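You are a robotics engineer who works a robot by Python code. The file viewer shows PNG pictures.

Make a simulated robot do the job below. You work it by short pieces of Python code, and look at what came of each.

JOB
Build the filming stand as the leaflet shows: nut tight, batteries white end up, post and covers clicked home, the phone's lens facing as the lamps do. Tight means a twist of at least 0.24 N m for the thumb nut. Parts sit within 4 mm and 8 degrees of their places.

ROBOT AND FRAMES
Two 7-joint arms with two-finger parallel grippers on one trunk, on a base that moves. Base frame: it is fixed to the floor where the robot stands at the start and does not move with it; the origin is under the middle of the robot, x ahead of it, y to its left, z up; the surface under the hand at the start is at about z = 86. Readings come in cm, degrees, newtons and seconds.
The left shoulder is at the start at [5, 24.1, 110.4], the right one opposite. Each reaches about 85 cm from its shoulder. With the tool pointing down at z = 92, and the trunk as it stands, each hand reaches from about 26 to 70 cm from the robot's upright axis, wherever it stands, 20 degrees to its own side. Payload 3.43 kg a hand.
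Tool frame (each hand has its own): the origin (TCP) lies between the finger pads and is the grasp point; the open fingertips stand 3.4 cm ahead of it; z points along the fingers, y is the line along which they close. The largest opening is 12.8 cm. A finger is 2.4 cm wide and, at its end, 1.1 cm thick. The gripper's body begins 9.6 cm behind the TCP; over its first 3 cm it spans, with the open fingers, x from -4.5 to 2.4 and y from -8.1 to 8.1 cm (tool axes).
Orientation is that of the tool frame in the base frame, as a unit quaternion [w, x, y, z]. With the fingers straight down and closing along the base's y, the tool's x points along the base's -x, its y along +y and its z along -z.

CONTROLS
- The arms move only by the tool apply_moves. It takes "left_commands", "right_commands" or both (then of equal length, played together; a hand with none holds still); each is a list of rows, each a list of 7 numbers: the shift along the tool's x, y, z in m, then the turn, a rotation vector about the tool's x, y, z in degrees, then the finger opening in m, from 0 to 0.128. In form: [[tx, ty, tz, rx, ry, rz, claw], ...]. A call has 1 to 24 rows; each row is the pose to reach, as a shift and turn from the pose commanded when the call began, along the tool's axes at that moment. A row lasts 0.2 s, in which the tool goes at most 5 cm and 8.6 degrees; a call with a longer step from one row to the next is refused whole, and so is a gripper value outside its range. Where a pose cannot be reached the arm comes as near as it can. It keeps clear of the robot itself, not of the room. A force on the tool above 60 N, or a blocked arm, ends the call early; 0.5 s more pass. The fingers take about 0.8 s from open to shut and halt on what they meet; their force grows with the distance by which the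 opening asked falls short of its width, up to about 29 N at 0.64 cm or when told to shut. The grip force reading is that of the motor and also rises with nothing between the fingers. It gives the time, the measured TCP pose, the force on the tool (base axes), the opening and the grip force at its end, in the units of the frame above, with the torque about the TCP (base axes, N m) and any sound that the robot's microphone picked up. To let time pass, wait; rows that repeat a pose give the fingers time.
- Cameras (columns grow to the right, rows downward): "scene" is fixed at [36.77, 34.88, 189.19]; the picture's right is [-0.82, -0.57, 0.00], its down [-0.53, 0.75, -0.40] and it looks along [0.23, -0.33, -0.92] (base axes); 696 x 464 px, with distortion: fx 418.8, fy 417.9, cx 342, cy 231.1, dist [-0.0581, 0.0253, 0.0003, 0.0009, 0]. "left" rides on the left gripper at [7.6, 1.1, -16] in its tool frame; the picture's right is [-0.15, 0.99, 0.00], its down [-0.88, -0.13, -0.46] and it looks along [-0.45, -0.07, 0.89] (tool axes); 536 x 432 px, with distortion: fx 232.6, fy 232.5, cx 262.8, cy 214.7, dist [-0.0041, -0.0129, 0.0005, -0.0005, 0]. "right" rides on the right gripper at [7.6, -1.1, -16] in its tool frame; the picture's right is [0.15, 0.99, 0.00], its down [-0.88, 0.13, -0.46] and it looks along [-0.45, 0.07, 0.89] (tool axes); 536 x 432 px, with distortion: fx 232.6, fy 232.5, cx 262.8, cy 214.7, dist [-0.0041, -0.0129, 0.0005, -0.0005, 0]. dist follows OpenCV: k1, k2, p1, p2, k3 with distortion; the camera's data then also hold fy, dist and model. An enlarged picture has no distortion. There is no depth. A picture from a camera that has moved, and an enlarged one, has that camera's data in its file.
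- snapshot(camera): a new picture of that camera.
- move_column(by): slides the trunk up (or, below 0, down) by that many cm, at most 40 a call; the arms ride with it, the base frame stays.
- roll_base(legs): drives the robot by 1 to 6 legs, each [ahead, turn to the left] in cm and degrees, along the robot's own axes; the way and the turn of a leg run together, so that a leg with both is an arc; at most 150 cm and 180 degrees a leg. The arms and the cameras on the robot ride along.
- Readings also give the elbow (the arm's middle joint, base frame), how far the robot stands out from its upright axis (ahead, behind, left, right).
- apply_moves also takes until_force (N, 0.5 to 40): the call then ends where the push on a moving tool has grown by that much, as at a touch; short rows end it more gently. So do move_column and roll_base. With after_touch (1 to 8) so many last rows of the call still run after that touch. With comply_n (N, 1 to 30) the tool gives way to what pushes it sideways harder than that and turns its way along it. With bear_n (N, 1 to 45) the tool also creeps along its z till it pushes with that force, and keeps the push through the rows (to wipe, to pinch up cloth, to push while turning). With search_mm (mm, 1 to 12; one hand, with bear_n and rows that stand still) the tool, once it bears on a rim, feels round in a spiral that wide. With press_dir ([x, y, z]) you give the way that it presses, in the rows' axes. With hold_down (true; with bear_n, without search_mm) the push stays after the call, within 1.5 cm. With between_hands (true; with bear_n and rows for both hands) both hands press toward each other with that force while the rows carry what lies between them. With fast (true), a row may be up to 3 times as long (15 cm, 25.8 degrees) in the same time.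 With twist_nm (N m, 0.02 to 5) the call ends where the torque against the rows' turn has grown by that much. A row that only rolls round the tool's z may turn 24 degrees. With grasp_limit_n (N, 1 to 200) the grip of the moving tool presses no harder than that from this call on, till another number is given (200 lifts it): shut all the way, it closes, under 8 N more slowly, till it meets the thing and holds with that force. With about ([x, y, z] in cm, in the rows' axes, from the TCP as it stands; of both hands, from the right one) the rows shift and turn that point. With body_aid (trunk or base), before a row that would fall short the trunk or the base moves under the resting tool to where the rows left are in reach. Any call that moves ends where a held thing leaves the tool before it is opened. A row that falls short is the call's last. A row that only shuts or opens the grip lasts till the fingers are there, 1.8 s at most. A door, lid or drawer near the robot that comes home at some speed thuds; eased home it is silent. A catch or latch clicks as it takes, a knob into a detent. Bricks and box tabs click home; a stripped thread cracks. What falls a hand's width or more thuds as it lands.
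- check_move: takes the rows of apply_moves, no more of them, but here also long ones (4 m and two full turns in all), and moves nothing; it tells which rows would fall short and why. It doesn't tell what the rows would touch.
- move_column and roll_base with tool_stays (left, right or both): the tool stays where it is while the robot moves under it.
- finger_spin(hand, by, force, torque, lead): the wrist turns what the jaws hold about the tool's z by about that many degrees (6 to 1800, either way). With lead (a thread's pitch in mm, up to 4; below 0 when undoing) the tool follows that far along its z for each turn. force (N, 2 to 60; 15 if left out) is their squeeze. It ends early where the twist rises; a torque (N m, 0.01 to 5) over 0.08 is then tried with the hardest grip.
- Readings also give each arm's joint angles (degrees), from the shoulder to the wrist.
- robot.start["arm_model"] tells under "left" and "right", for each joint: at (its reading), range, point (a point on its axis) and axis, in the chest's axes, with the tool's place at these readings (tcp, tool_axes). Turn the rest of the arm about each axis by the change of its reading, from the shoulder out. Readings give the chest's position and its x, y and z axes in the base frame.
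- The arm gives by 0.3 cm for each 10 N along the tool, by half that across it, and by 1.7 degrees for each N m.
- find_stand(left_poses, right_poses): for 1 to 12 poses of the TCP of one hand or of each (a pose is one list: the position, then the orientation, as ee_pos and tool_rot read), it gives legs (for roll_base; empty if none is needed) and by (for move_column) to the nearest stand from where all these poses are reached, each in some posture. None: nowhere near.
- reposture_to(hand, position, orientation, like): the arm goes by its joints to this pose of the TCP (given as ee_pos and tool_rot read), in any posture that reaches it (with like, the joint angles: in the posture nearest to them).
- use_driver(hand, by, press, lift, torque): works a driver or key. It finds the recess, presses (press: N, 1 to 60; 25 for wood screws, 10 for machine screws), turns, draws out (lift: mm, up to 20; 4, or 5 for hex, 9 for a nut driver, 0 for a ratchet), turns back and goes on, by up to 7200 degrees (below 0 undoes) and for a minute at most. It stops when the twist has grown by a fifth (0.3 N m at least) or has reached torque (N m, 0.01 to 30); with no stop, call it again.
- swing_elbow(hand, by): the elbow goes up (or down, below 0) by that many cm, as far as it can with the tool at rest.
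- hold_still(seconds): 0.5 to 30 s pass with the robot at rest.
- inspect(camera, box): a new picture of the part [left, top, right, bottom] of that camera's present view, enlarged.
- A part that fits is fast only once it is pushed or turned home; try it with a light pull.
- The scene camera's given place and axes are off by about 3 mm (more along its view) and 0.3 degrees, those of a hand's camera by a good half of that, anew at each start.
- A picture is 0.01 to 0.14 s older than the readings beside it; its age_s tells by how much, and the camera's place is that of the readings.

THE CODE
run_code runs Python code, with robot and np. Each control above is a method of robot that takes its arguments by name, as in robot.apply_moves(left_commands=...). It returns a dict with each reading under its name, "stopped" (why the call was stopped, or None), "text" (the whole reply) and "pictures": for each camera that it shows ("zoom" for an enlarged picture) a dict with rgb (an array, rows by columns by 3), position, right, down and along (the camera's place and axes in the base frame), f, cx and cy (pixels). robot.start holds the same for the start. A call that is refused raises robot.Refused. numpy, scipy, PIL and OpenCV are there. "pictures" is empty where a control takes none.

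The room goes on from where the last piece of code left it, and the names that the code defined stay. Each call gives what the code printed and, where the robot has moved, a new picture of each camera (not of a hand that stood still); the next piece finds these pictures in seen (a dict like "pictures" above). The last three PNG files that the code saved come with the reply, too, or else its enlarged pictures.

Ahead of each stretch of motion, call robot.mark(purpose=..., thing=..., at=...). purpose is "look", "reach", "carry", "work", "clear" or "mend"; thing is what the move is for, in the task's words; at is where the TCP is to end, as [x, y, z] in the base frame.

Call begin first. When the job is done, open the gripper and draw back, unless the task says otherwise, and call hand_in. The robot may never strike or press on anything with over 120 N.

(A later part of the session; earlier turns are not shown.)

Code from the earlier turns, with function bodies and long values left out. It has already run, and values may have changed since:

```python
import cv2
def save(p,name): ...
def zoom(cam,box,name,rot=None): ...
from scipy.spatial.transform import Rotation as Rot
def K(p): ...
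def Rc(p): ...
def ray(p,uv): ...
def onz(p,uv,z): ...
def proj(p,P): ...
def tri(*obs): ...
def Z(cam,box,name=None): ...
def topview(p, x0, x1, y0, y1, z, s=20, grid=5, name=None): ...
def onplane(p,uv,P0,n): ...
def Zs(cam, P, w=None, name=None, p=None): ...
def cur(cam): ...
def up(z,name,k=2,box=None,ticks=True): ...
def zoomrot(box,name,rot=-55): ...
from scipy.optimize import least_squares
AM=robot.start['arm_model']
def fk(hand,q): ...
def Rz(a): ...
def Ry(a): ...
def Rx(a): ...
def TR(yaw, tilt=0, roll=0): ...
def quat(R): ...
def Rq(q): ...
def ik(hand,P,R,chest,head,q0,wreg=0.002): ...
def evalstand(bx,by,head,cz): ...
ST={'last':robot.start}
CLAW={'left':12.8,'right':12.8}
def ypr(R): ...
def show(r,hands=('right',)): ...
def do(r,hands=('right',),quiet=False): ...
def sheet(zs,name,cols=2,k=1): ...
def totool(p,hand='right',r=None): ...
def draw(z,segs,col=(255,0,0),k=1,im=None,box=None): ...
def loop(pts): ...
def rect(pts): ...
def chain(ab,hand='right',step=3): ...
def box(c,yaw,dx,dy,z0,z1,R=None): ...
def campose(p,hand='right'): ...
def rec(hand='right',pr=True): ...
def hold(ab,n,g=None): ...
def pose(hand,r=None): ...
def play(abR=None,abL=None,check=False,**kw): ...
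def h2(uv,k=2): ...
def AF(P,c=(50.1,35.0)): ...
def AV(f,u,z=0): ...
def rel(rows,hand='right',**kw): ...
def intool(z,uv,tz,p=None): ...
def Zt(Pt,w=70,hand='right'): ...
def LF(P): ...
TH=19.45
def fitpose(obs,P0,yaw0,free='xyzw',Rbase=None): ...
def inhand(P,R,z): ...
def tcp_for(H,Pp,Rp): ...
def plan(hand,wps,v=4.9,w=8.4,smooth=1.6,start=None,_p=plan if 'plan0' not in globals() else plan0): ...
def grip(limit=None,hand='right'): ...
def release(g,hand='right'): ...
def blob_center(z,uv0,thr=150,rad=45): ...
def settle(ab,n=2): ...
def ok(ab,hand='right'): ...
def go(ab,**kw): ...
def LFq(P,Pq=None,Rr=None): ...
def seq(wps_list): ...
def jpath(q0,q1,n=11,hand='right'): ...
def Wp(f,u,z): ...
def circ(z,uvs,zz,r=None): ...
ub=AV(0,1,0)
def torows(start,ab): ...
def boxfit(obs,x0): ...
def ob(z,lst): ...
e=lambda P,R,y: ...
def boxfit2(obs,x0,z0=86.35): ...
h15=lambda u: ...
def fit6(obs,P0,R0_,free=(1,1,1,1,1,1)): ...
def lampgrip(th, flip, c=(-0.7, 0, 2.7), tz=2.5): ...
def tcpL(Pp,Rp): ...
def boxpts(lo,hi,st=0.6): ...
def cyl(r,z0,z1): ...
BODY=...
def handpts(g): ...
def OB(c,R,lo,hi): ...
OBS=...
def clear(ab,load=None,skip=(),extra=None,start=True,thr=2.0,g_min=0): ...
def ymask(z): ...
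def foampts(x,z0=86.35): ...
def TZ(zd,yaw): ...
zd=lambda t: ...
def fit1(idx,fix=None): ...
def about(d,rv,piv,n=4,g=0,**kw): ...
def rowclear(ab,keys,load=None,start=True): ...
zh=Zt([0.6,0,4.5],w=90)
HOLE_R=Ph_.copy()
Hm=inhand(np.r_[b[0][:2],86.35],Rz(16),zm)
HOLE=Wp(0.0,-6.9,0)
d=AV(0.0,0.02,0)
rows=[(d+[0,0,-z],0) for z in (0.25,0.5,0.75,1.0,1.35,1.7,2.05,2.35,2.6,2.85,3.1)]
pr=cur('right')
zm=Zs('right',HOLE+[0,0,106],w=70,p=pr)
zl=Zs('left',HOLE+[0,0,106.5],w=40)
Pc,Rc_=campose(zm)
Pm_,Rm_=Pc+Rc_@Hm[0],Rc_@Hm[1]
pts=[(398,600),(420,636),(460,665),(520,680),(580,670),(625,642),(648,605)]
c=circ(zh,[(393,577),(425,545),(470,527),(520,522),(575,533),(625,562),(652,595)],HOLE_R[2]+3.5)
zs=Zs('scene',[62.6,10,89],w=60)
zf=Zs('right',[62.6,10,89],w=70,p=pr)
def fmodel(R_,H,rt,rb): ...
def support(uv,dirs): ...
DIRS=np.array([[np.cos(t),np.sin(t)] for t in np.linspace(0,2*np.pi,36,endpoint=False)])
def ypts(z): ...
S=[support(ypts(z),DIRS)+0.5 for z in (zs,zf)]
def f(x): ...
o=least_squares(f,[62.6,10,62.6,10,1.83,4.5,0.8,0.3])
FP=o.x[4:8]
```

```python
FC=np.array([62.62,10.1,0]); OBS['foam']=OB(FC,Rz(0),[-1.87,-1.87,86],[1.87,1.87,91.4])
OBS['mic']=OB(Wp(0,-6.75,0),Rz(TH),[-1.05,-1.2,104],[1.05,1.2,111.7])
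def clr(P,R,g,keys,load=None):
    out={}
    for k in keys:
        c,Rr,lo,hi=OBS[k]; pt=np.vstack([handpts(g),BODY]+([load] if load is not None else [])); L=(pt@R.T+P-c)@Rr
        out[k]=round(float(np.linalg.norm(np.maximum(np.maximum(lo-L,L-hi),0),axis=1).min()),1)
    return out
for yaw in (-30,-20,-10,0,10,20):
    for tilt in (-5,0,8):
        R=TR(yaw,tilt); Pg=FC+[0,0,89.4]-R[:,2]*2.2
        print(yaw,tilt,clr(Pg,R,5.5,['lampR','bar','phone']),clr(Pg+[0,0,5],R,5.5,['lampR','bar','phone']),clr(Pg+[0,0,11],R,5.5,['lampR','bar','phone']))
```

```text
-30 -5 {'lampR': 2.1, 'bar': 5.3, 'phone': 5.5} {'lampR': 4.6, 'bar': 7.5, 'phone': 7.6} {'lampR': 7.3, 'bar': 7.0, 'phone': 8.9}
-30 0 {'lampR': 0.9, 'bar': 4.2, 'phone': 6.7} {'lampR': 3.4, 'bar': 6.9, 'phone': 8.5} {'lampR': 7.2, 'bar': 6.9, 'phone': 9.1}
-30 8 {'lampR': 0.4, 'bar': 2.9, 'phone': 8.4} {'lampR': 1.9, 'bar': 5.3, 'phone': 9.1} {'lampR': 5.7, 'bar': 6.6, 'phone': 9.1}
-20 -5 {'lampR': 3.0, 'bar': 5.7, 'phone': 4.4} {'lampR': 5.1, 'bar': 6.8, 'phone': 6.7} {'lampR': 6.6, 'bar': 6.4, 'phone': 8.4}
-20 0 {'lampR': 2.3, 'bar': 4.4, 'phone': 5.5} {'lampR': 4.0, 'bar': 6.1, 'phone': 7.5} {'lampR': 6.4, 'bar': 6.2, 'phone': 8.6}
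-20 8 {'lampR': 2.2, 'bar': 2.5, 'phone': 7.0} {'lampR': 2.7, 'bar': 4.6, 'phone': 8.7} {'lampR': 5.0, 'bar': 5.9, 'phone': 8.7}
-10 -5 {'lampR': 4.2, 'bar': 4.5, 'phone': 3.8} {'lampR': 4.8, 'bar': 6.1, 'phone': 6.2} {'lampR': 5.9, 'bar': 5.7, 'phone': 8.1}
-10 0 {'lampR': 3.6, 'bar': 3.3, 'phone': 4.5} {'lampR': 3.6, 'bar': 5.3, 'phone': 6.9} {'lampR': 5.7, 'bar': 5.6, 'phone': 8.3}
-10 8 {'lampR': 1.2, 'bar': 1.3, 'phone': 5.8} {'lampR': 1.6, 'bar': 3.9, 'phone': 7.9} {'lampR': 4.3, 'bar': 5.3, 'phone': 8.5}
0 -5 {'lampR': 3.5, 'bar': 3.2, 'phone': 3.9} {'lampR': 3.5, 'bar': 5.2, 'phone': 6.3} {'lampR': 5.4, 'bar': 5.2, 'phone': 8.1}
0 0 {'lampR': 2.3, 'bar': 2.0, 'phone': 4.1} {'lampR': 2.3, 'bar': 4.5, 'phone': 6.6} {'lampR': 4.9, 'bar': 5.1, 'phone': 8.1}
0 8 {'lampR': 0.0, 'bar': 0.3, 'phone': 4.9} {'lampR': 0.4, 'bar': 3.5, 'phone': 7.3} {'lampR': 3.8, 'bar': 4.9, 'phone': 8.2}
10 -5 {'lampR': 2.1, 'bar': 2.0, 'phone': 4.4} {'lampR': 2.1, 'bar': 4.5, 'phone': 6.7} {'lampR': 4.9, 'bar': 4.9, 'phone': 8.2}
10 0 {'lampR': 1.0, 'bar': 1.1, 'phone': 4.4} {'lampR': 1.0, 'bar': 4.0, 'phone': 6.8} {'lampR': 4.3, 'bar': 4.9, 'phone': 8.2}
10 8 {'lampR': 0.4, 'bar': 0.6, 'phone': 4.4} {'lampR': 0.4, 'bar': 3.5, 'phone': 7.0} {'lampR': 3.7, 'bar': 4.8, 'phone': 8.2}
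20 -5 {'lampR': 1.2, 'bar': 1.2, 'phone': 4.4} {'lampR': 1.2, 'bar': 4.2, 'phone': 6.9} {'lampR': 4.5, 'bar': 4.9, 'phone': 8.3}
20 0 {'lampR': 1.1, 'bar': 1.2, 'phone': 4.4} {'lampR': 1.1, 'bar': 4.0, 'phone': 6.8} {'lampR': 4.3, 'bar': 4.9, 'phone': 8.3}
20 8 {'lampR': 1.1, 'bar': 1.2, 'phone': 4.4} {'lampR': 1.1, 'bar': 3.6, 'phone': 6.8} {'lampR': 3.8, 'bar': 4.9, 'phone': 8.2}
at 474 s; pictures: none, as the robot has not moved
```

```python
Rf=TR(-10,-1)
Pgf=FC+[0,0,89.45]-Rf@np.array([0.047,0.02,2.2]); Phf=Pgf+[0,0,4.0]
P,R=pose('right')
CL=CLAW['right']; CLAW['right']=4.2
def pathfoam():
    P,R=pose('right')
    return plan('right',[dict(P=P-R[:,2]*4.2,g=4.2,v=2.8),dict(P=P-R[:,2]*5.2+AV(-1.0,-0.3,1.0),g=4.4,v=4),dict(P=Wp(-2.0,-17,117),R=TR(8,14),g=5.0),dict(P=Wp(2.5,-27.5,111),R=TR(-7,2),g=5.6),dict(P=Phf+[0,-0.3,7],R=Rf),dict(P=Phf,g=5.6,v=3.5)])
ab=pathfoam()
rowclear(ab,['lampR','handleR','mic','phone'])
clear(ab,thr=3.5); print(ok(ab))
CLAW['right']=CL
```

```text
0 [ -1.    -6.71 111.82] [19. 24.  0.] 4.2 {'lampR': [1.8, 12.3], 'handleR': [3.7, 12.2], 'mic': [0.8, 9.7], 'phone': [31.3, 32.9]}
1 [ -1.33  -6.71 112.55] [19. 24.  0.] 4.2 {'lampR': [2.0, 13.1], 'handleR': [3.7, 13.0], 'mic': [0.8, 10.5], 'phone': [31.5, 33.4]}
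2 [ -2.28  -6.75 114.58] [19. 24.  0.] 4.2 {'lampR': [3.3, 15.4], 'handleR': [4.3, 15.3], 'mic': [0.9, 12.7], 'phone': [32.2, 34.9]}
3 [ -3.36  -7.72 116.7 ] [18. 23.  0.] 4.4 {'lampR': [5.0, 17.8], 'handleR': [5.3, 17.7], 'mic': [2.1, 15.1], 'phone': [32.1, 36.0]}
4 [ -3.27 -11.03 117.34] [15. 20.  0.] 4.6 {'lampR': [5.6, 18.5], 'handleR': [5.3, 18.3], 'mic': [2.5, 15.6], 'phone': [29.2, 34.5]}
5 [ -2.26 -15.43 116.91] [10. 16.  0.] 4.9 {'lampR': [5.2, 17.9], 'handleR': [4.5, 17.5], 'mic': [4.3, 14.6], 'phone': [24.8, 31.5]}
6 [ -0.93 -19.46 115.55] [ 4. 11.  0.] 5.1 {'lampR': [3.9, 16.5], 'handleR': [2.9, 15.8], 'mic': [7.8, 13.3], 'phone': [20.4, 28.0]}
7 [  0.65 -23.19 113.46] [-1.  7.  0.] 5.4 {'lampR': [2.0, 14.6], 'handleR': [3.5, 13.6], 'mic': [10.9, 12.8], 'phone': [16.0, 24.3]}
8 [  2.08 -26.37 110.95] [-6.  3.  0.] 5.5 {'lampR': [4.2, 12.4], 'handleR': [6.5, 11.7], 'mic': [14.0, 13.3], 'phone': [11.8, 20.6]}
9 [  2.95 -27.72 107.17] [-8.  1.  0.] 5.6 {'lampR': [5.4, 9.2], 'handleR': [8.0, 9.3], 'mic': [15.5, 13.0], 'phone': [8.9, 16.4]}
10 [  3.37 -27.9  102.93] [-10.  -1.   0.] 5.6 {'lampR': [5.9, 6.0], 'handleR': [8.4, 7.0], 'mic': [15.7, 12.5], 'phone': [8.0, 12.2]}
11 [  3.53 -27.86  99.38] [-10.  -1.   0.] 5.6 {'lampR': [5.8, 4.3], 'handleR': [8.4, 6.2], 'mic': [15.7, 12.3], 'phone': [7.9, 9.0]}
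12 [  3.56 -27.75  96.65] [-10.  -1.   0.] 5.6 {'lampR': [5.8, 3.9], 'handleR': [8.3, 5.9], 'mic': [15.6, 12.2], 'phone': [7.9, 6.7]}
13 [  3.58 -27.71  95.65] [-10.  -1.   0.] 5.6 {'lampR': [5.8, 3.9], 'handleR': [8.3, 5.9], 'mic': [15.6, 12.2], 'phone': [8.0, 6.0]}
clearance [(0.61, 'mic', 'finger', 'row 2.25'), (1.02, 'foam', 'finger', 'row 13.00'), (1.82, 'lampR', 'finger', 'row 0.00'), (2.26, 'handleR', 'finger', 'row 6.50'), (2.41, 'holder', 'finger', 'row 0.00')]
True
at 474 s; pictures: scene
```

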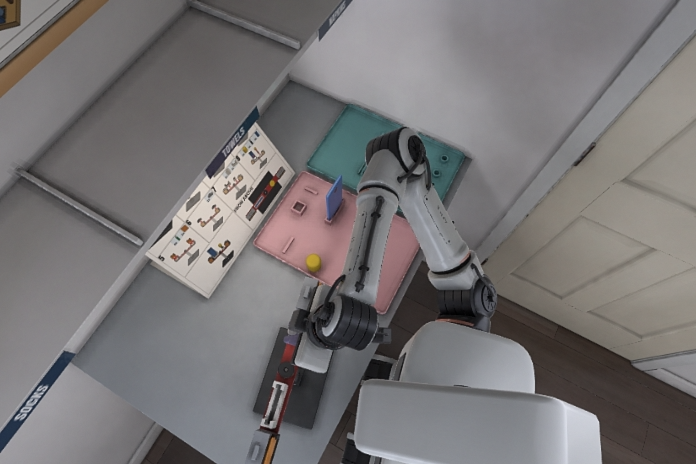

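```python
P,R=pose('right')
robot.mark(purpose='clear',thing='microphone',at=[float(x) for x in P-R[:,2]*5])
r=release(4.2)
def pathfoam():
    P,R=pose('right')
    return plan('right',[dict(P=P-R[:,2]*4.4,g=4.2,v=2.8),dict(P=P-R[:,2]*6.2+AV(-0.8,-0.1,0.8),g=4.4,v=4),dict(P=Wp(-2.0,-18,118.2),R=TR(8,14),g=5.0),dict(P=Wp(2.8,-28,112.5),R=TR(-7,2),g=5.6),dict(P=Phf+[0,-0.3,7],R=Rf),dict(P=Phf,g=5.6,v=3.5)])
ab=pathfoam()
c=clear(ab,thr=3.5); c2=clear(ab[3:],start=False,thr=3.0)
assert all(x[0]>2.2 for x in c2 if x[1]!='foam') and min(x[0] for x in c)>0.7
robot.mark(purpose='reach',thing='foam cover',at=[float(x) for x in Pgf])
r=go(settle(ab,1))
pr=cur('right'); ST['pic_right']=pr
zf=Zs('right',FC+[0,0,89],w=110,p=pr); up(zf,'a.png',2)
zl=Zs('left',HOLE+[0,0,108],w=60); up(zl,'b.png',2)
zs=Zs('scene',HOLE+[0,0,108],w=60); up(zs,'c.png',2)
print(Phf,campose(zf)[0],ypr(campose(zf)[1]))
```

```text
right t 475.0 P [ 51.38  28.47 111.76] ypr [19.59 24.06  0.3 ] F [0.6, 0.2, -0.1] M [0.0, 0.0, -0.02] gap 4.2 gf 0.1 q [133.5, 31.8, -83.7, 120.3, 112.8, -94.9, 89.8] elb [52.32, -2.94, 129.31]
TEXT ["right joints allow a turn about the tool's z of: [100.0, -260.0]", 'stops so far: 1, the hardest at 74 N']
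clearance [(0.71, 'mic', 'finger', 'row 0.00'), (1.02, 'foam', 'finger', 'row 13.00'), (1.94, 'lampR', 'finger', 'row 0.00'), (2.33, 'holder', 'finger', 'row 0.00')]
clearance [(1.02, 'foam', 'finger', 'row 9.00')]
right t 478.6 P [62.84  9.83 95.56] ypr [-9.64 -1.02 -0.2 ] F [-0.2, 0.2, 0.0] M [0.01, 0.01, 0.03] gap 5.7 gf 0.0 q [122.6, 64.1, -112.1, 115.2, 106.5, -91.6, 77.0] elb [49.91, -17.06, 118.2]
TEXT ["right joints allow a turn about the tool's z of: [100.0, -250.0]", 'stops so far: 1, the hardest at 74 N']
[62.70061793 10.06547635 95.64884467] [62.81583223  9.74638559 95.28627516] [-9.76943725 -0.9255562  -0.12321472]
at 479 s; pictures: scene, right, a.png, b.png, c.png
```

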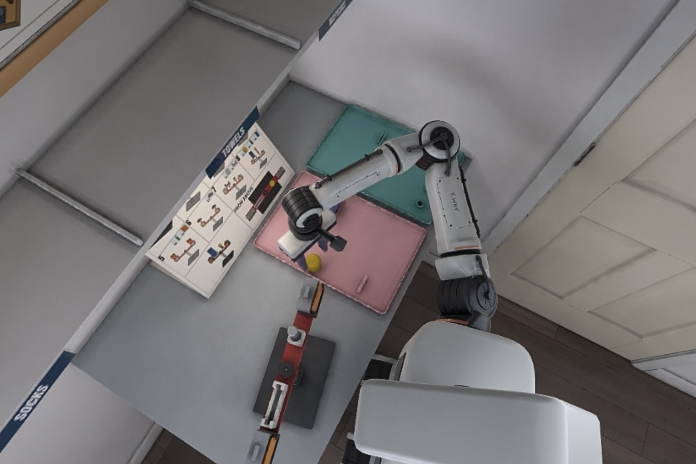

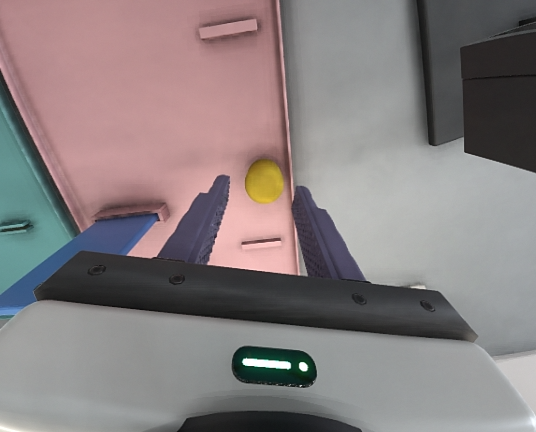

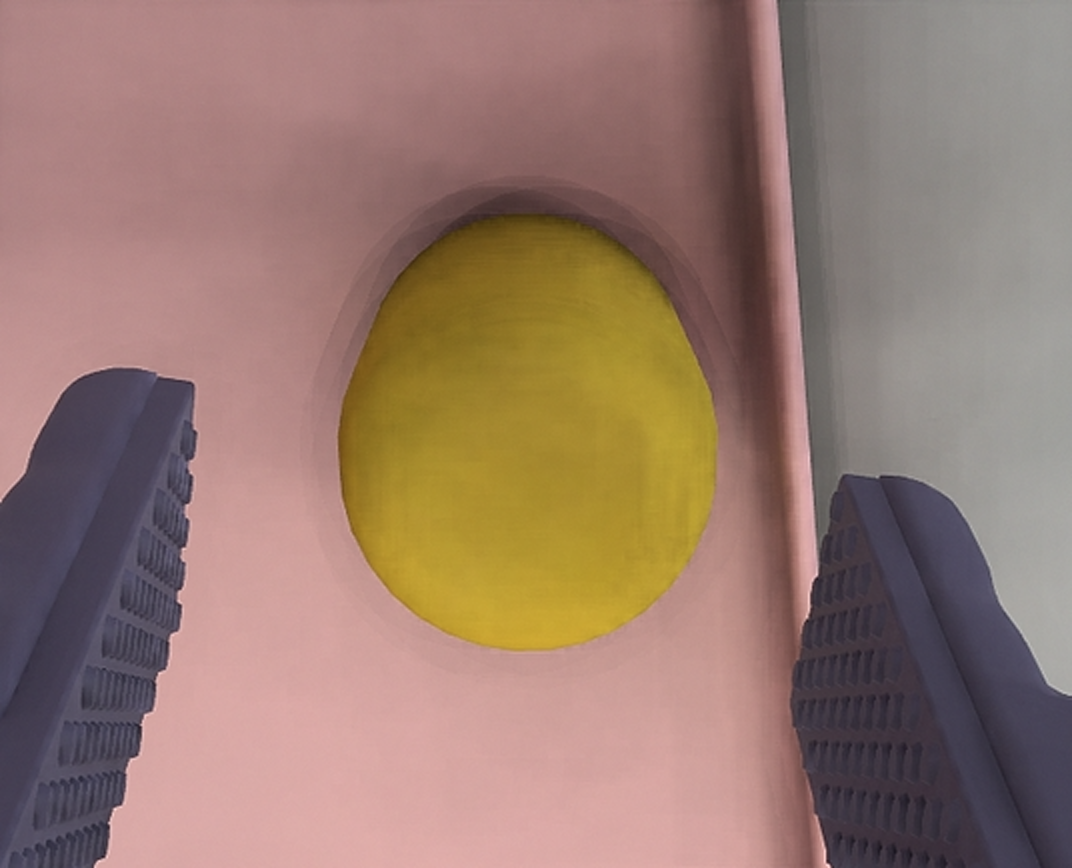

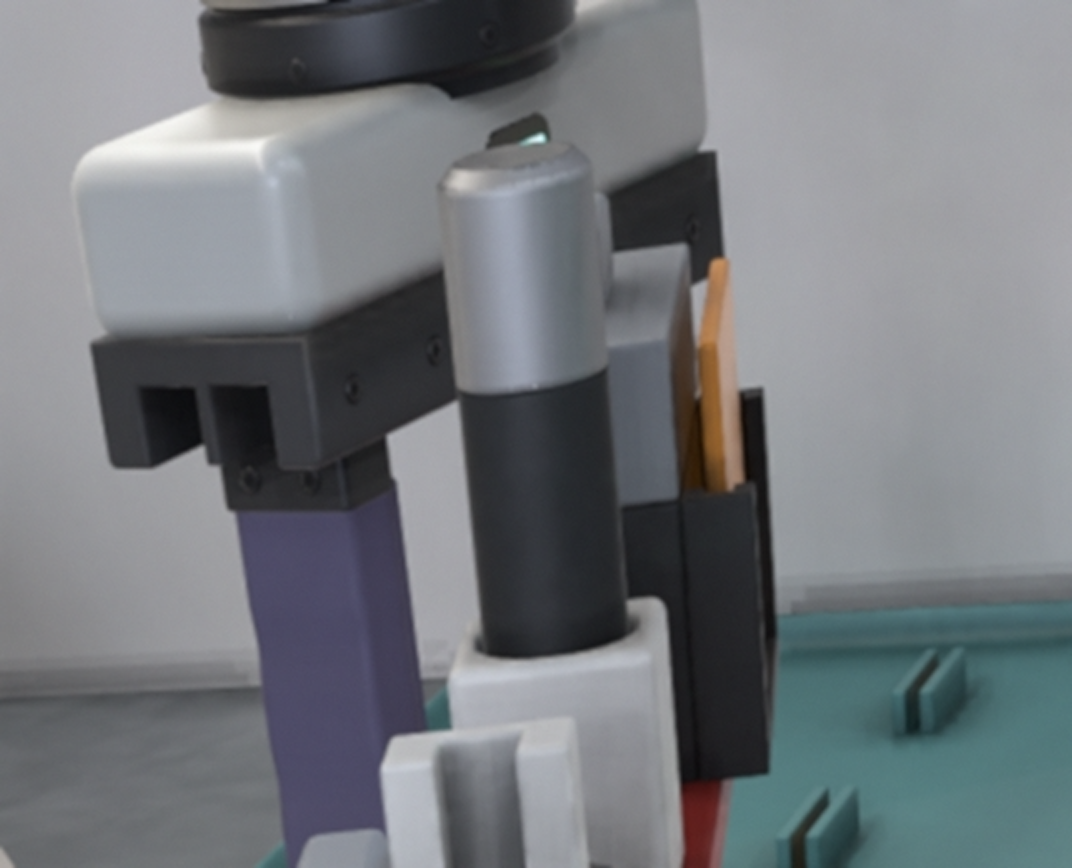

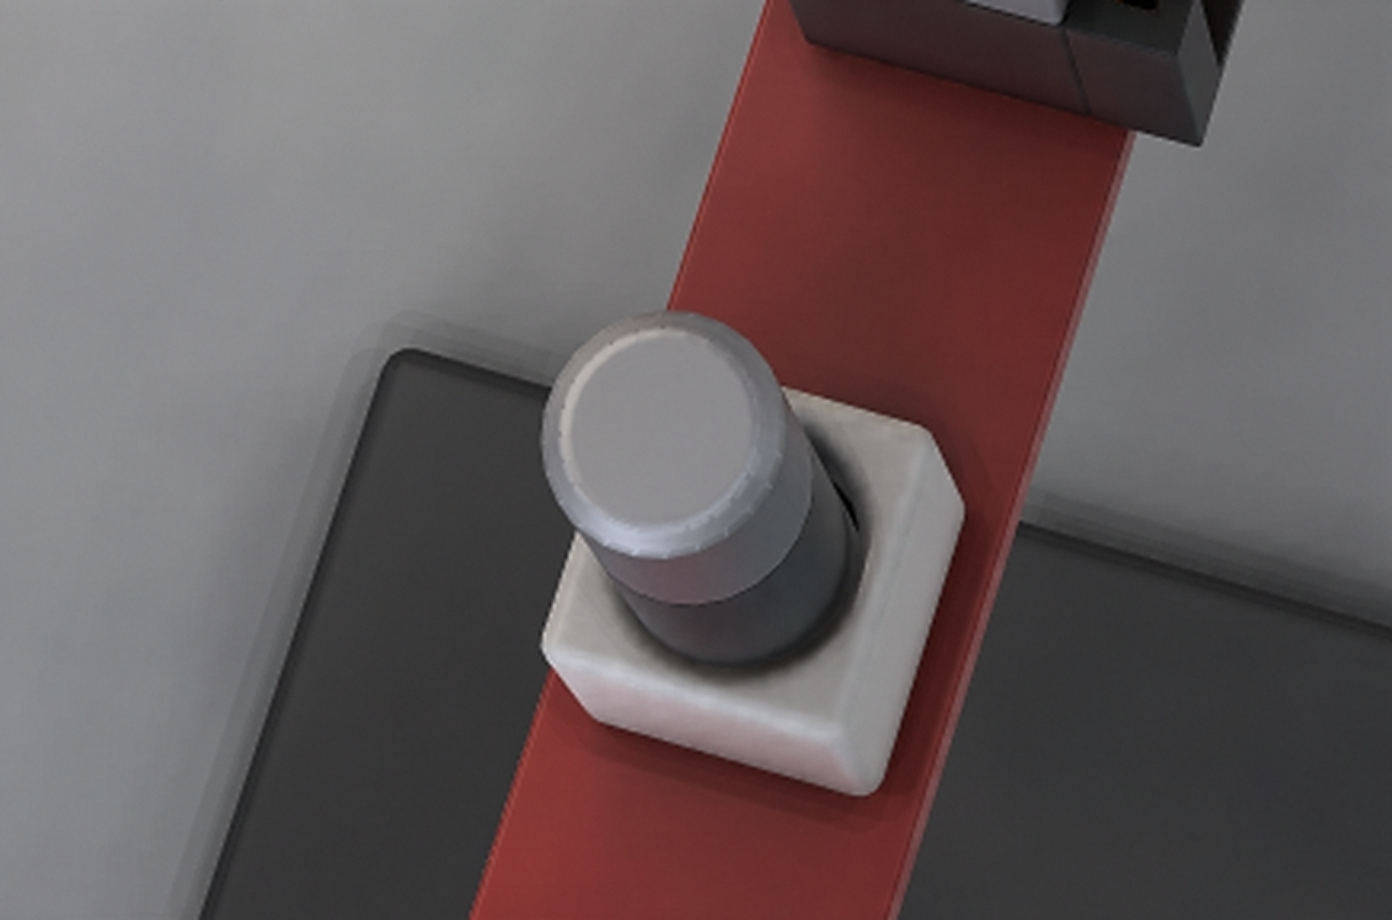

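```python
ZS_MIC=zs; ZL_MIC=zl
S1=support(ypts(zf),DIRS)+0.5
o=least_squares(lambda x: support(proj(zf,fmodel(*FP)+[x[0],x[1],86.35]),DIRS)-S1,[62.6,10]); print(o.x.round(2),np.sqrt((o.fun**2).mean()))
o2=least_squares(lambda x: support(proj(zf,fmodel(x[2],x[3],FP[2],x[4])+[x[0],x[1],86.35]),DIRS)-S1,[62.6,10,1.87,5,1.0]); print(o2.x.round(2),np.sqrt((o2.fun**2).mean()))
FC=np.r_[o.x,0]; Pgf=FC+[0,0,89.45]-Rf@np.array([0.047,0.02,2.2])
P,R=pose('right'); Pc=campose(zf)[0]; Pest=Pc+0.4*(Phf-Pc)
ab=plan('right',[dict(P=P+(Pgf-Pest),R=Rf,g=5.2,v=2.4)])
c=clear(ab,thr=4); assert all(x[0]>2.5 for x in c if x[1] in('lampR','bar','phone'))
r=go(settle(ab,1))
pr=cur('right'); ST['pic_right']=pr
zf=Zs('right',FC+[0,0,89],w=110,p=pr); up(zf,'a.png',2)
S1=support(ypts(zf),DIRS)+0.5
o=least_squares(lambda x: support(proj(zf,fmodel(*FP)+[x[0],x[1],86.35]),DIRS)-S1,[62.6,10]); print(o.x.round(2),np.sqrt((o.fun**2).mean()))
Pc,Rc_=campose(zf); print(Pgf,Pc,'foam in tool',(Rc_.T@(np.r_[o.x,89.45]-Pc)).round(2))
```

```text
[62.51  9.99] 2.461899242560661
[62.08  9.99  1.73  6.27  2.88] 0.6910597436242016
clearance [(0.29, 'foam', 'finger', 'row 4.00'), (1.96, 'table', 'finger', 'row 4.00'), (3.64, 'bar', 'body', 'row 4.00'), (3.84, 'lampR', 'body', 'row 4.00')]
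right t 480.3 P [62.64  9.88 91.71] ypr [-10.33  -0.68  -0.06] F [0.8, 0.4, -0.3] M [0.0, 0.01, -0.02] gap 5.7 gf 0.1 q [118.3, 65.2, -113.6, 117.5, 102.0, -86.9, 78.6] elb [50.05, -17.67, 116.36]
TEXT ["right joints allow a turn about the tool's z of: [90.0, -250.0]", 'stops so far: 1, the hardest at 74 N']
[62.63 10.08] 2.6007482888362037
[62.58861693  9.95723953 91.64884467] [62.72348251  9.91076697 91.73801687] foam in tool [0.1  0.15 2.29]
at 480 s; pictures: scene, right, a.png
```

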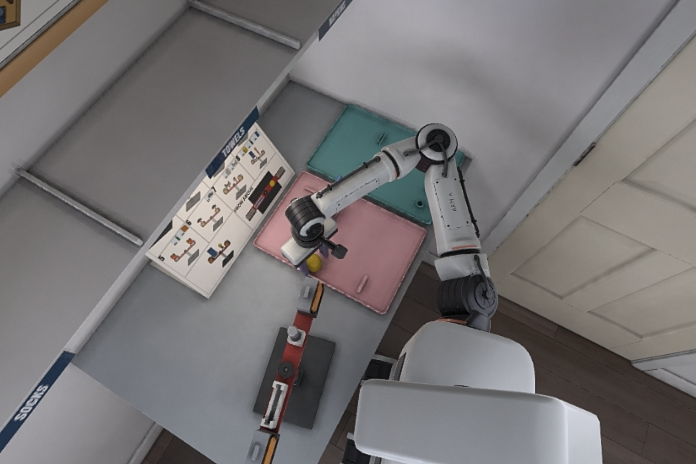

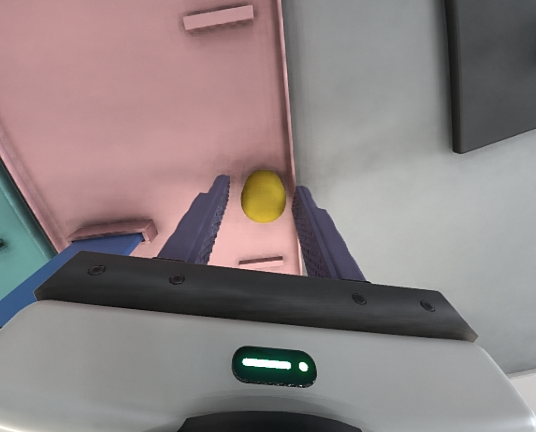

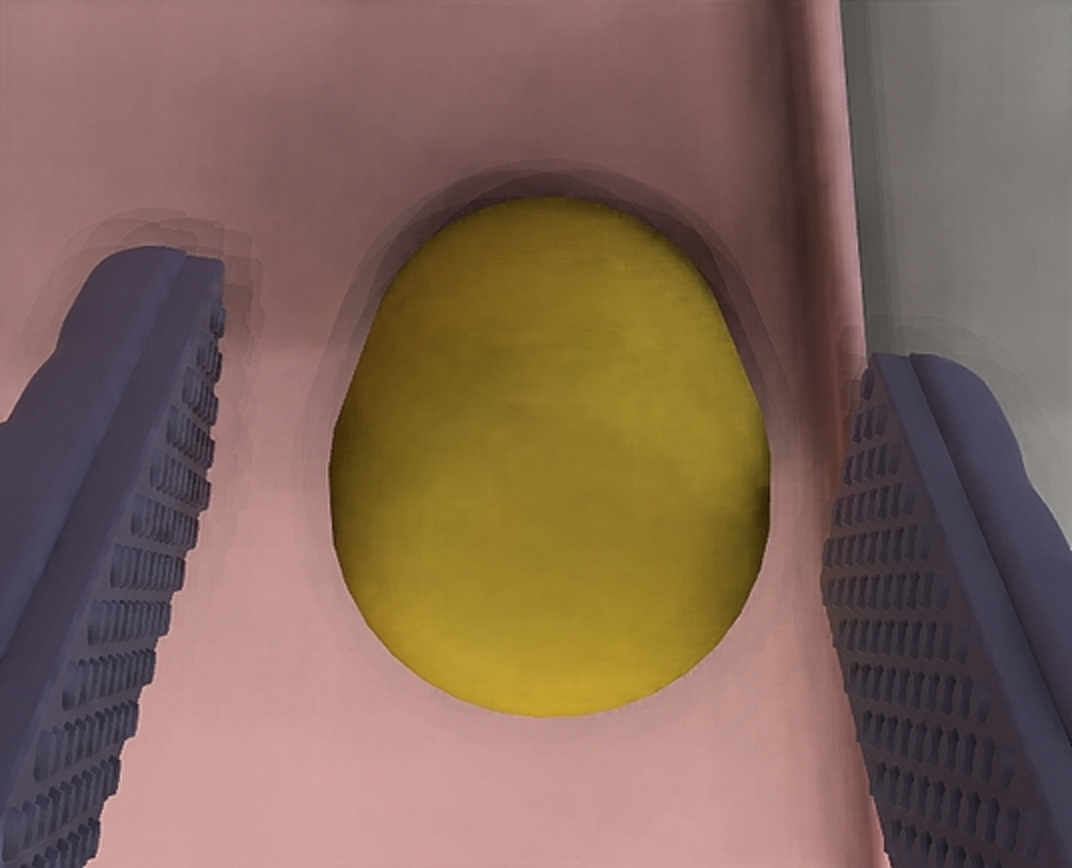

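```python
d=Rc_[:,1]*0.10
r=rel([(d,4.6),(d,0),(d,0)],grasp_limit_n=9)
pr=cur('right'); ST['pic_right']=pr
zf=Zt([0,0,2.5],w=110); up(zf,'a.png',2)
S1=support(ypts(zf),DIRS)+0.5
Pc,Rc_=campose(zf)
for H in (4.6,4.8,5.1):
    o=least_squares(lambda x: support(proj(zf,fmodel(x[2],H,x[4],x[3])+[x[0],x[1],86.35]),DIRS)-S1,[62.6,10,1.8,0.8,0.9]); print(H,o.x.round(2),np.sqrt((o.fun**2).mean()),(Rc_.T@(np.r_[o.x[:2],86.35]-Pc)).round(2))
```

```text
right t 482.2 P [62.77 10.08 91.82] ypr [-10.33  -0.68  -0.06] F [0.4, -1.1, 1.8] M [0.01, 0.0, -0.02] gap 3.58 gf 7.5 q [118.1, 64.9, -113.6, 117.4, 102.0, -86.8, 78.7] elb [50.21, -17.59, 116.55]
TEXT ["right joints allow a turn about the tool's z of: [90.0, -250.0]", 'stops so far: 1, the hardest at 74 N']
4.6 [62.46  9.95  1.77  1.18  0.05] 1.6334962708523364 [ 0.14 -0.01  5.37]
4.8 [62.39  9.95  1.76  1.39  0.12] 1.6428774405633597 [ 0.2  -0.02  5.37]
5.1 [62.3   9.95  1.74  1.7   0.23] 1.6612128403934534 [ 0.3  -0.04  5.37]
at 482 s; pictures: scene, right, a.png
```

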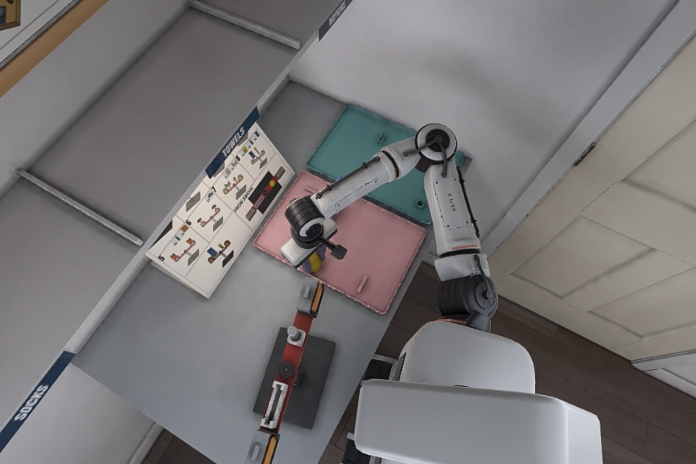

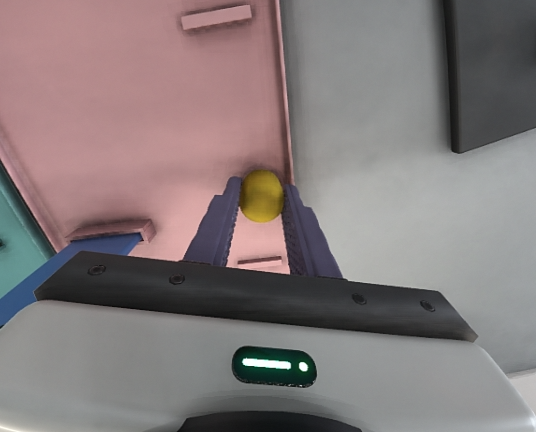

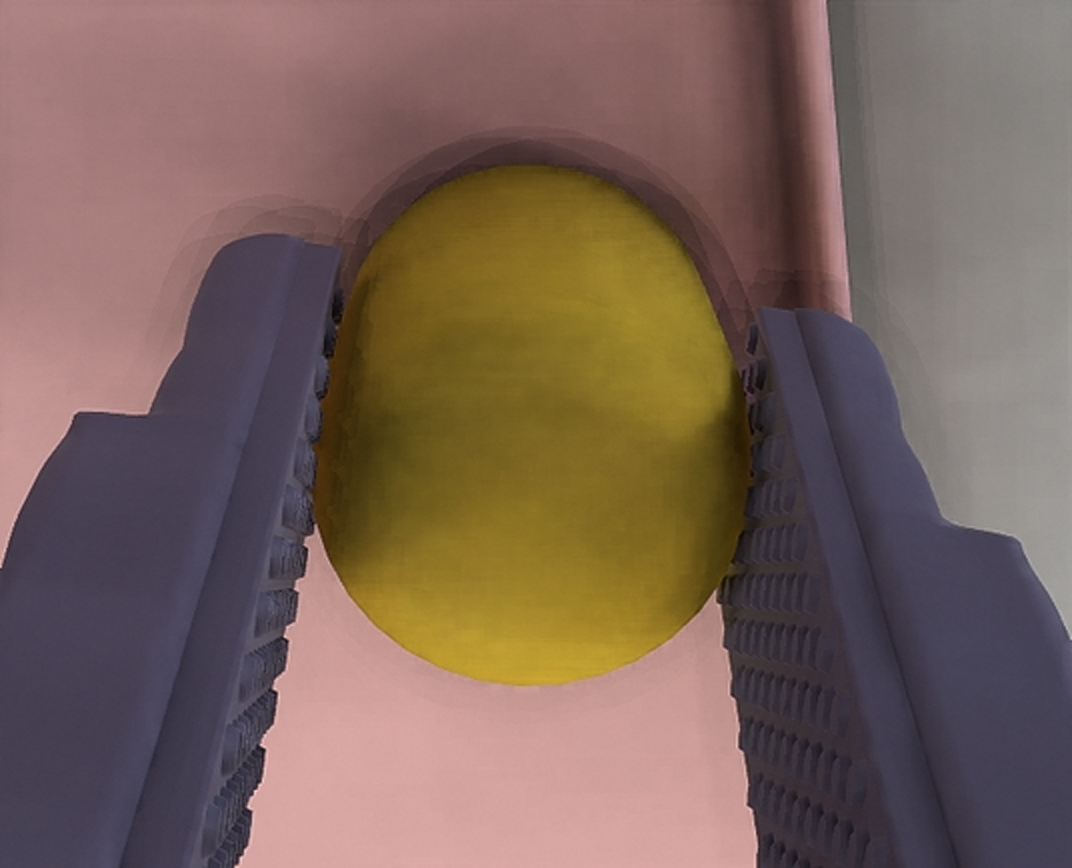

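```python
Hf=inhand(Pc+Rc_@np.array([0.10,0.0,5.37]),Rz(-10),zf)
LOADF=fmodel(1.85,4.9,0.9,0.5)[::3]@Hf[1].T+Hf[0]
MT=Wp(0.0,-6.78,0)
Pt,Rt=tcp_for(Hf,MT+[0,0,112.9],Rz(15)); print(Pt,AF(Pt),ypr(Rt))
P,R=pose('right')
ab=plan('right',[dict(P=P+[0,0,2.2],v=2.5),dict(P=P+AV(0,-0.5,14)),dict(P=Wp(3.2,-26.5,116),R=TR(-4,-0.7)),dict(P=Wp(2.0,-19,120.3),R=TR(6,-0.7)),dict(P=Pt+AV(0.3,-1.5,1.6),R=Rt),dict(P=Pt,v=2)])
ab=[(p_,r_,3.6) for p_,r_,g in ab]
CL=CLAW['right']; CLAW['right']=3.6
rowclear(ab,['lampR','handleR','mic'],load=LOADF)
c=clear(ab,load=LOADF,skip=('foam','table'),thr=3.5)
CLAW['right']=CL
print(ok(ab)); print(ST['last']['chest position'],ST['last']['trunk travel left (down, up)'])
print([ (j['range']) for j in robot.start['arm_model']['right']['joints']] if 'joints' in robot.start['arm_model']['right'] else robot.start['arm_model']['right'].keys())
```

```text
[ 52.51177897  28.64436312 118.26858796] [  0.16  -6.8  118.27] [14.75459753 -0.62531702  0.03251778]
0 [  3.65 -27.72  91.82] [-10.  -1.  -0.] 3.6 {'lampR': [6.3, 3.9, 13.4], 'handleR': [8.8, 5.9, 15.0], 'mic': [16.5, 12.2, 22.4]}
1 [  3.65 -27.72  92.54] [-10.  -1.  -0.] 3.6 {'lampR': [6.3, 3.9, 12.9], 'handleR': [8.8, 5.9, 14.5], 'mic': [16.4, 12.2, 22.0]}
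2 [  3.65 -27.78  95.23] [-10.  -1.  -0.] 3.6 {'lampR': [6.3, 3.9, 10.9], 'handleR': [8.9, 6.0, 12.8], 'mic': [16.4, 12.3, 20.6]}
3 [  3.65 -27.95  99.46] [-10.  -1.  -0.] 3.6 {'lampR': [6.5, 4.5, 8.6], 'handleR': [9.0, 6.4, 11.0], 'mic': [16.5, 12.4, 19.1]}
4 [  3.63 -28.07 104.01] [-10.  -1.  -0.] 3.6 {'lampR': [6.7, 7.1, 7.9], 'handleR': [9.2, 7.9, 10.4], 'mic': [16.7, 12.9, 18.4]}
5 [  3.52 -27.73 108.53] [-8. -1. -0.] 3.6 {'lampR': [6.3, 10.8, 7.6], 'handleR': [8.8, 10.9, 10.1], 'mic': [16.5, 13.9, 18.0]}
6 [  3.32 -26.94 112.98] [-6. -1. -0.] 3.6 {'lampR': [5.9, 14.8, 6.8], 'handleR': [8.3, 14.4, 9.3], 'mic': [15.6, 15.7, 17.2]}
7 [  2.95 -24.89 116.55] [-2. -1. -0.] 3.6 {'lampR': [6.2, 18.1, 5.8], 'handleR': [7.3, 17.4, 7.6], 'mic': [14.0, 17.0, 15.1]}
8 [  2.36 -21.24 118.93] [ 3. -1.  0.] 3.6 {'lampR': [7.4, 20.4, 5.7], 'handleR': [6.9, 19.5, 5.9], 'mic': [10.9, 17.6, 11.7]}
9 [  1.72 -17.05 120.06] [ 7. -1.  0.] 3.6 {'lampR': [8.5, 21.6, 6.6], 'handleR': [7.5, 20.6, 5.6], 'mic': [7.8, 18.0, 8.0]}
10 [  1.08 -12.58 120.04] [11. -1.  0.] 3.6 {'lampR': [8.5, 21.5, 6.6], 'handleR': [7.5, 20.5, 5.6], 'mic': [5.2, 18.0, 4.3]}
11 [  0.53  -8.9  119.56] [14. -1.  0.] 3.6 {'lampR': [8.0, 21.0, 6.3], 'handleR': [7.2, 20.1, 6.0], 'mic': [4.4, 17.5, 2.5]}
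12 [  0.23  -7.18 118.68] [15. -1.  0.] 3.6 {'lampR': [7.3, 20.2, 6.0], 'handleR': [7.0, 19.2, 6.4], 'mic': [3.5, 16.6, 1.6]}
13 [  0.16  -6.8  118.27] [15. -1.  0.] 3.6 {'lampR': [7.0, 19.7, 5.9], 'handleR': [6.9, 18.8, 6.5], 'mic': [3.1, 16.2, 1.2]}
clearance [(1.2, 'mic', 'load', 'row 13.00'), (3.15, 'mic', 'finger', 'row 13.00')]
True
[16.13, 25.67, 110.26] [-27.4, 12.7]
dict_keys(['at', 'range', 'point', 'axis', 'slides', 'tcp', 'tool_axes'])
at 482 s; pictures: scene
```

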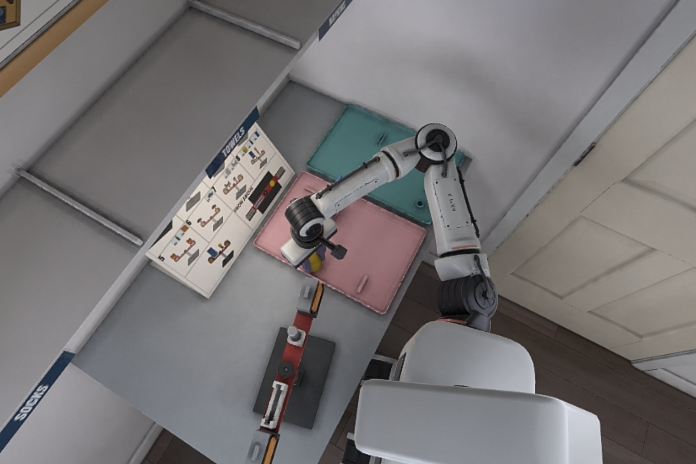

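```python
print(AM['right']['range']); chain(ab)
ab=[(p_,r_,0) for p_,r_,g in ab]
robot.mark(purpose='carry',thing='foam cover',at=[float(x) for x in Pt-[0,0,4.5]])
r=go(settle(ab,2))
pr=cur('right'); ST['pic_right']=pr
zf=Zt([0.8,0,6],w=110); up(zf,'a.png',2)
zl=Zs('left',MT+[0,0,113],w=60); up(zl,'b.png',2)
Pc,Rc_=campose(zf); Pf_,Rf_=Pc+Rc_@Hf[0],Rc_@Hf[1]; print(Pt,Pc,AF(Pf_),Rot.from_matrix(Rf_).as_euler('ZYX',degrees=True), r['chest position'])
```

```text
[[-66.0, 170.0], [-23.0, 147.0], [-147.0, 147.0], [2.0, 144.0], [-164.0, 164.0], [-115.0, 115.0], [-172.0, 172.0]]
[62.8 10.1 92.5] 0.0 [ 119.   65. -113.  117.  103.  -88.   78.] elb [ 50. -17. 117.] wr [ 63.  10. 116.]
[ 62.9   9.7 104. ] 0.0 [ 130.   61. -106.  108.  115. -102.   76.] elb [ 50. -16. 120.] wr [ 63.  10. 128.]
[ 61.2  12.5 116.6] 0.0 [ 139.   49. -100.   93.  125. -115.   70.] elb [ 50. -12. 127.] wr [ 61.  13. 140.]
[ 55.3  23.5 120. ] 0.0 [ 140.   31.  -95.   87.  134. -112.   71.] elb [ 50.  -3. 131.] wr [ 56.  24. 144.]
[ 52.5  28.6 118.3] 0.0 [ 138.   24.  -93.   88.  135. -107.   74.] elb [ 51.   0. 132.] wr [ 53.  29. 142.]
[ 52.5  28.6 118.3] 0.0 [ 138.   24.  -93.   88.  135. -107.   74.] elb [ 51.   0. 132.] wr [ 53.  29. 142.]
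right t 485.3 P [ 52.3   28.46 118.21] ypr [14.59 -0.78  0.22] F [-1.0, 0.0, -0.6] M [-0.01, 0.01, 0.02] gap 3.58 gf 8.2 q [143.4, 23.8, -100.3, 88.8, 139.5, -103.3, 70.5] elb [48.65, -0.18, 133.22]
TEXT ["right joints allow a turn about the tool's z of: [120.0, -250.0]", 'stops so far: 1, the hardest at 74 N']
[ 52.51177897  28.64436312 118.26858796] [ 52.35991935  28.47950166 118.05772515] [ -0.22  -6.88 112.69] [14.85545169  0.23977554  0.0522969 ] [16.3, 25.64, 110.17]
at 485 s; pictures: scene, right, a.png, b.png
```

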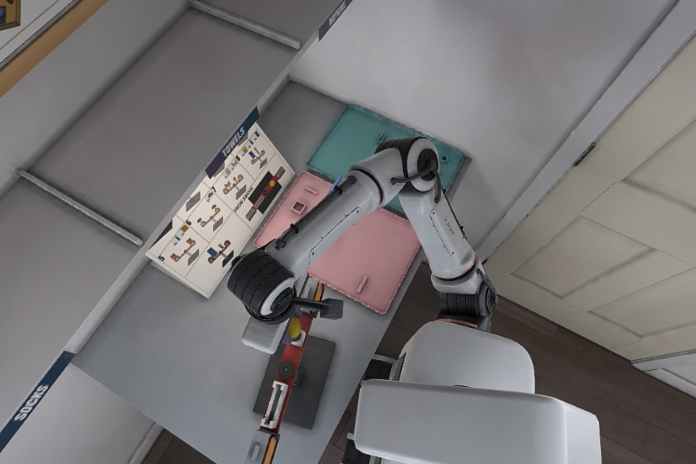

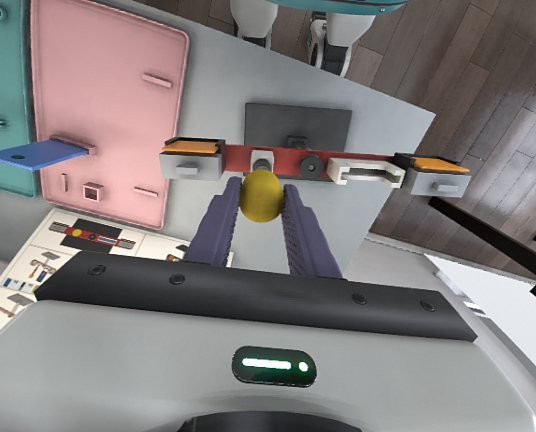

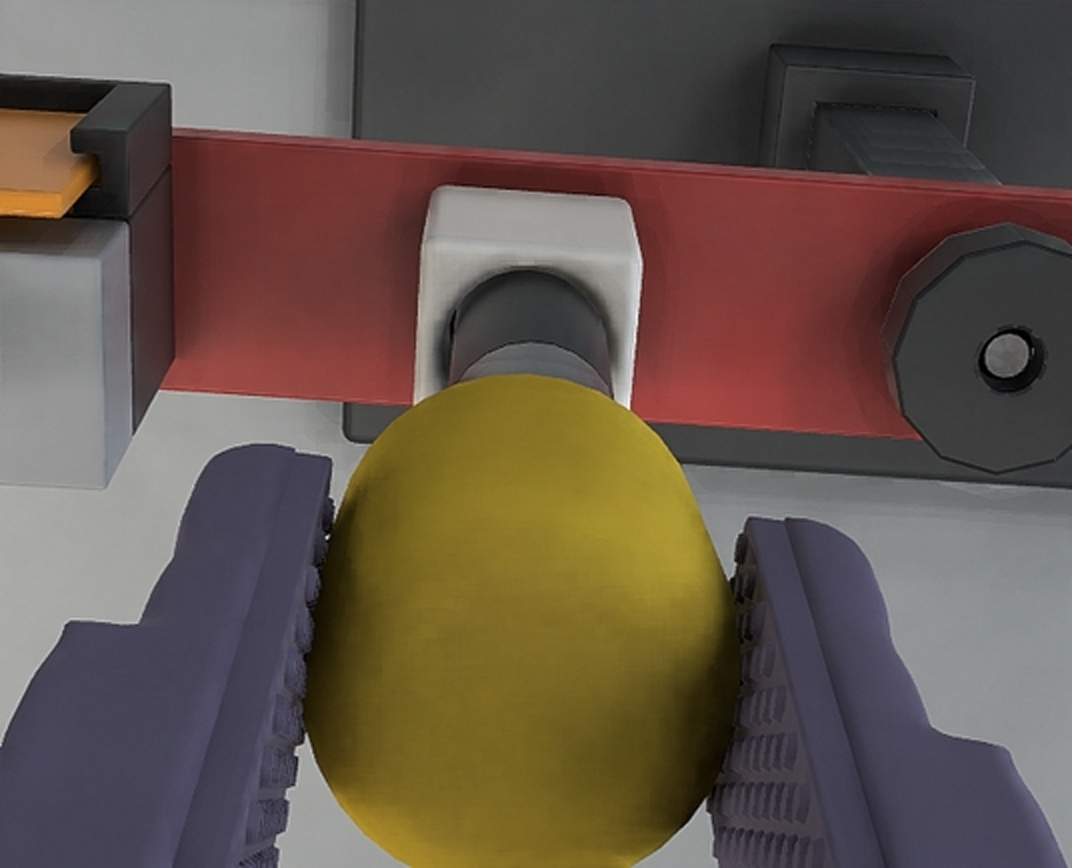

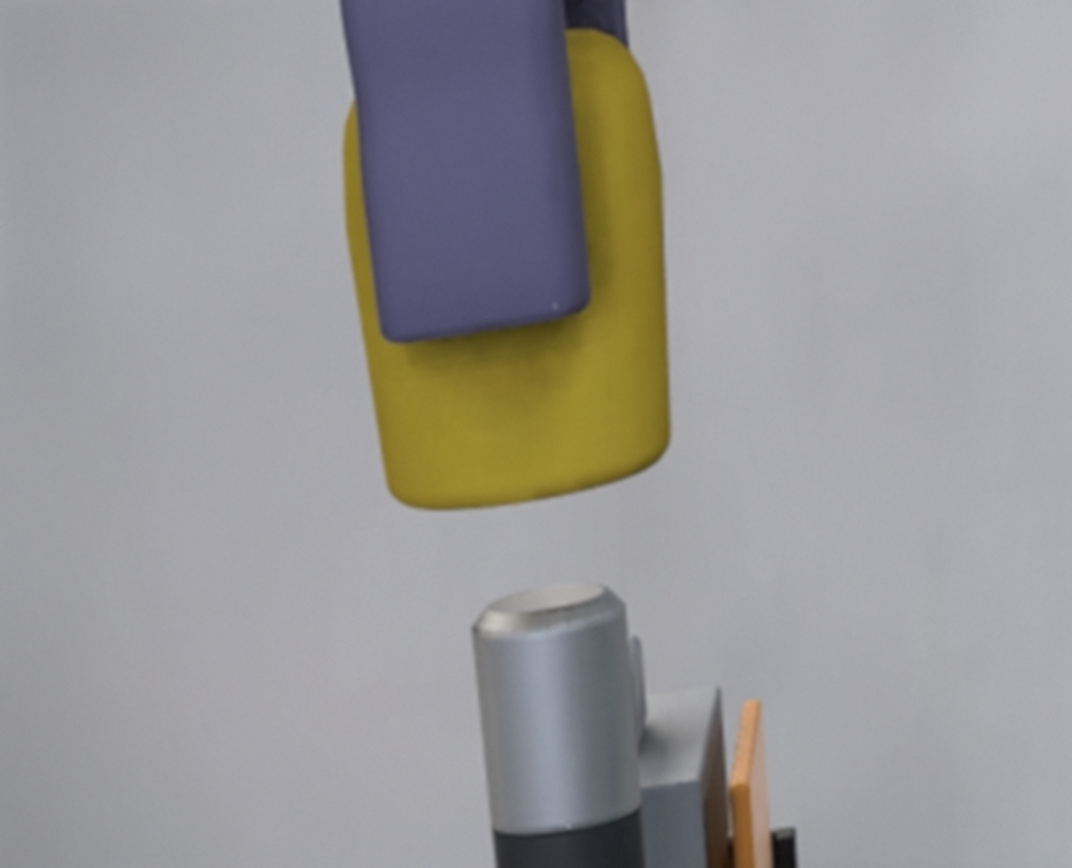

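```python
for nm,u in [('foam bl',(388,485)),('foam br',(671,438)),('foam tl',(344,160)),('foam tr',(662,175)),('mic l',(473,632)),('mic r',(627,608)),('mic l2',(494,830)),('mic r2',(641,808))]:
    print(nm,AF(onplane(zl,h2(u),Wp(0,-6.6,0),ub)))
c=circ(zf,[(465,376),(490,352),(528,342),(570,350),(600,375)],109.1,1.0); print('mic',AF(c[0]),c[1:])
print('mic sides',[AF(onz(zf,h2(u),109.1)) for u in [(448,385),(613,395)]], [AF(onz(zf,h2(u),105.8)) for u in [(454,335),(608,345)]])
c=circ(zf,[(365,455),(400,418),(450,388),(520,374),(590,387),(640,415),(680,465)],Pf_[2]+0.2); print('foam',AF(c[0]),c[1:])
tc=[onz(zf,h2(u),105.7) for u in [(421,245),(643,260)]]; print([AF(t) for t in tc])
zs=Zs('scene',MT+[0,0,112],w=60); up(zs,'c.png',2)
```

```text
foam bl [  1.92  -6.6  112.76]
foam br [ -1.68  -6.6  112.83]
foam tl [  2.02  -6.6  116.18]
foam tr [ -1.79  -6.6  115.54]
mic l [  1.02  -6.6  111.01]
mic r [ -0.97  -6.6  111.04]
mic l2 [  1.    -6.6  108.69]
mic r2 [ -0.95  -6.6  108.73]
mic [ -0.13  -6.78 109.1 ] (1.0, np.float64(0.019))
mic sides [array([ -0.58,  -7.77, 109.1 ]), array([ -0.58,  -5.9 , 109.1 ])] [array([ -0.32,  -7.78, 105.8 ]), array([ -0.31,  -5.82, 105.8 ])]
foam [  0.02  -6.9  112.89] (np.float64(1.807), np.float64(0.011))
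[array([ -1.4 ,  -8.24, 105.7 ]), array([ -1.38,  -5.46, 105.7 ])]
at 485 s; pictures: c.png
```

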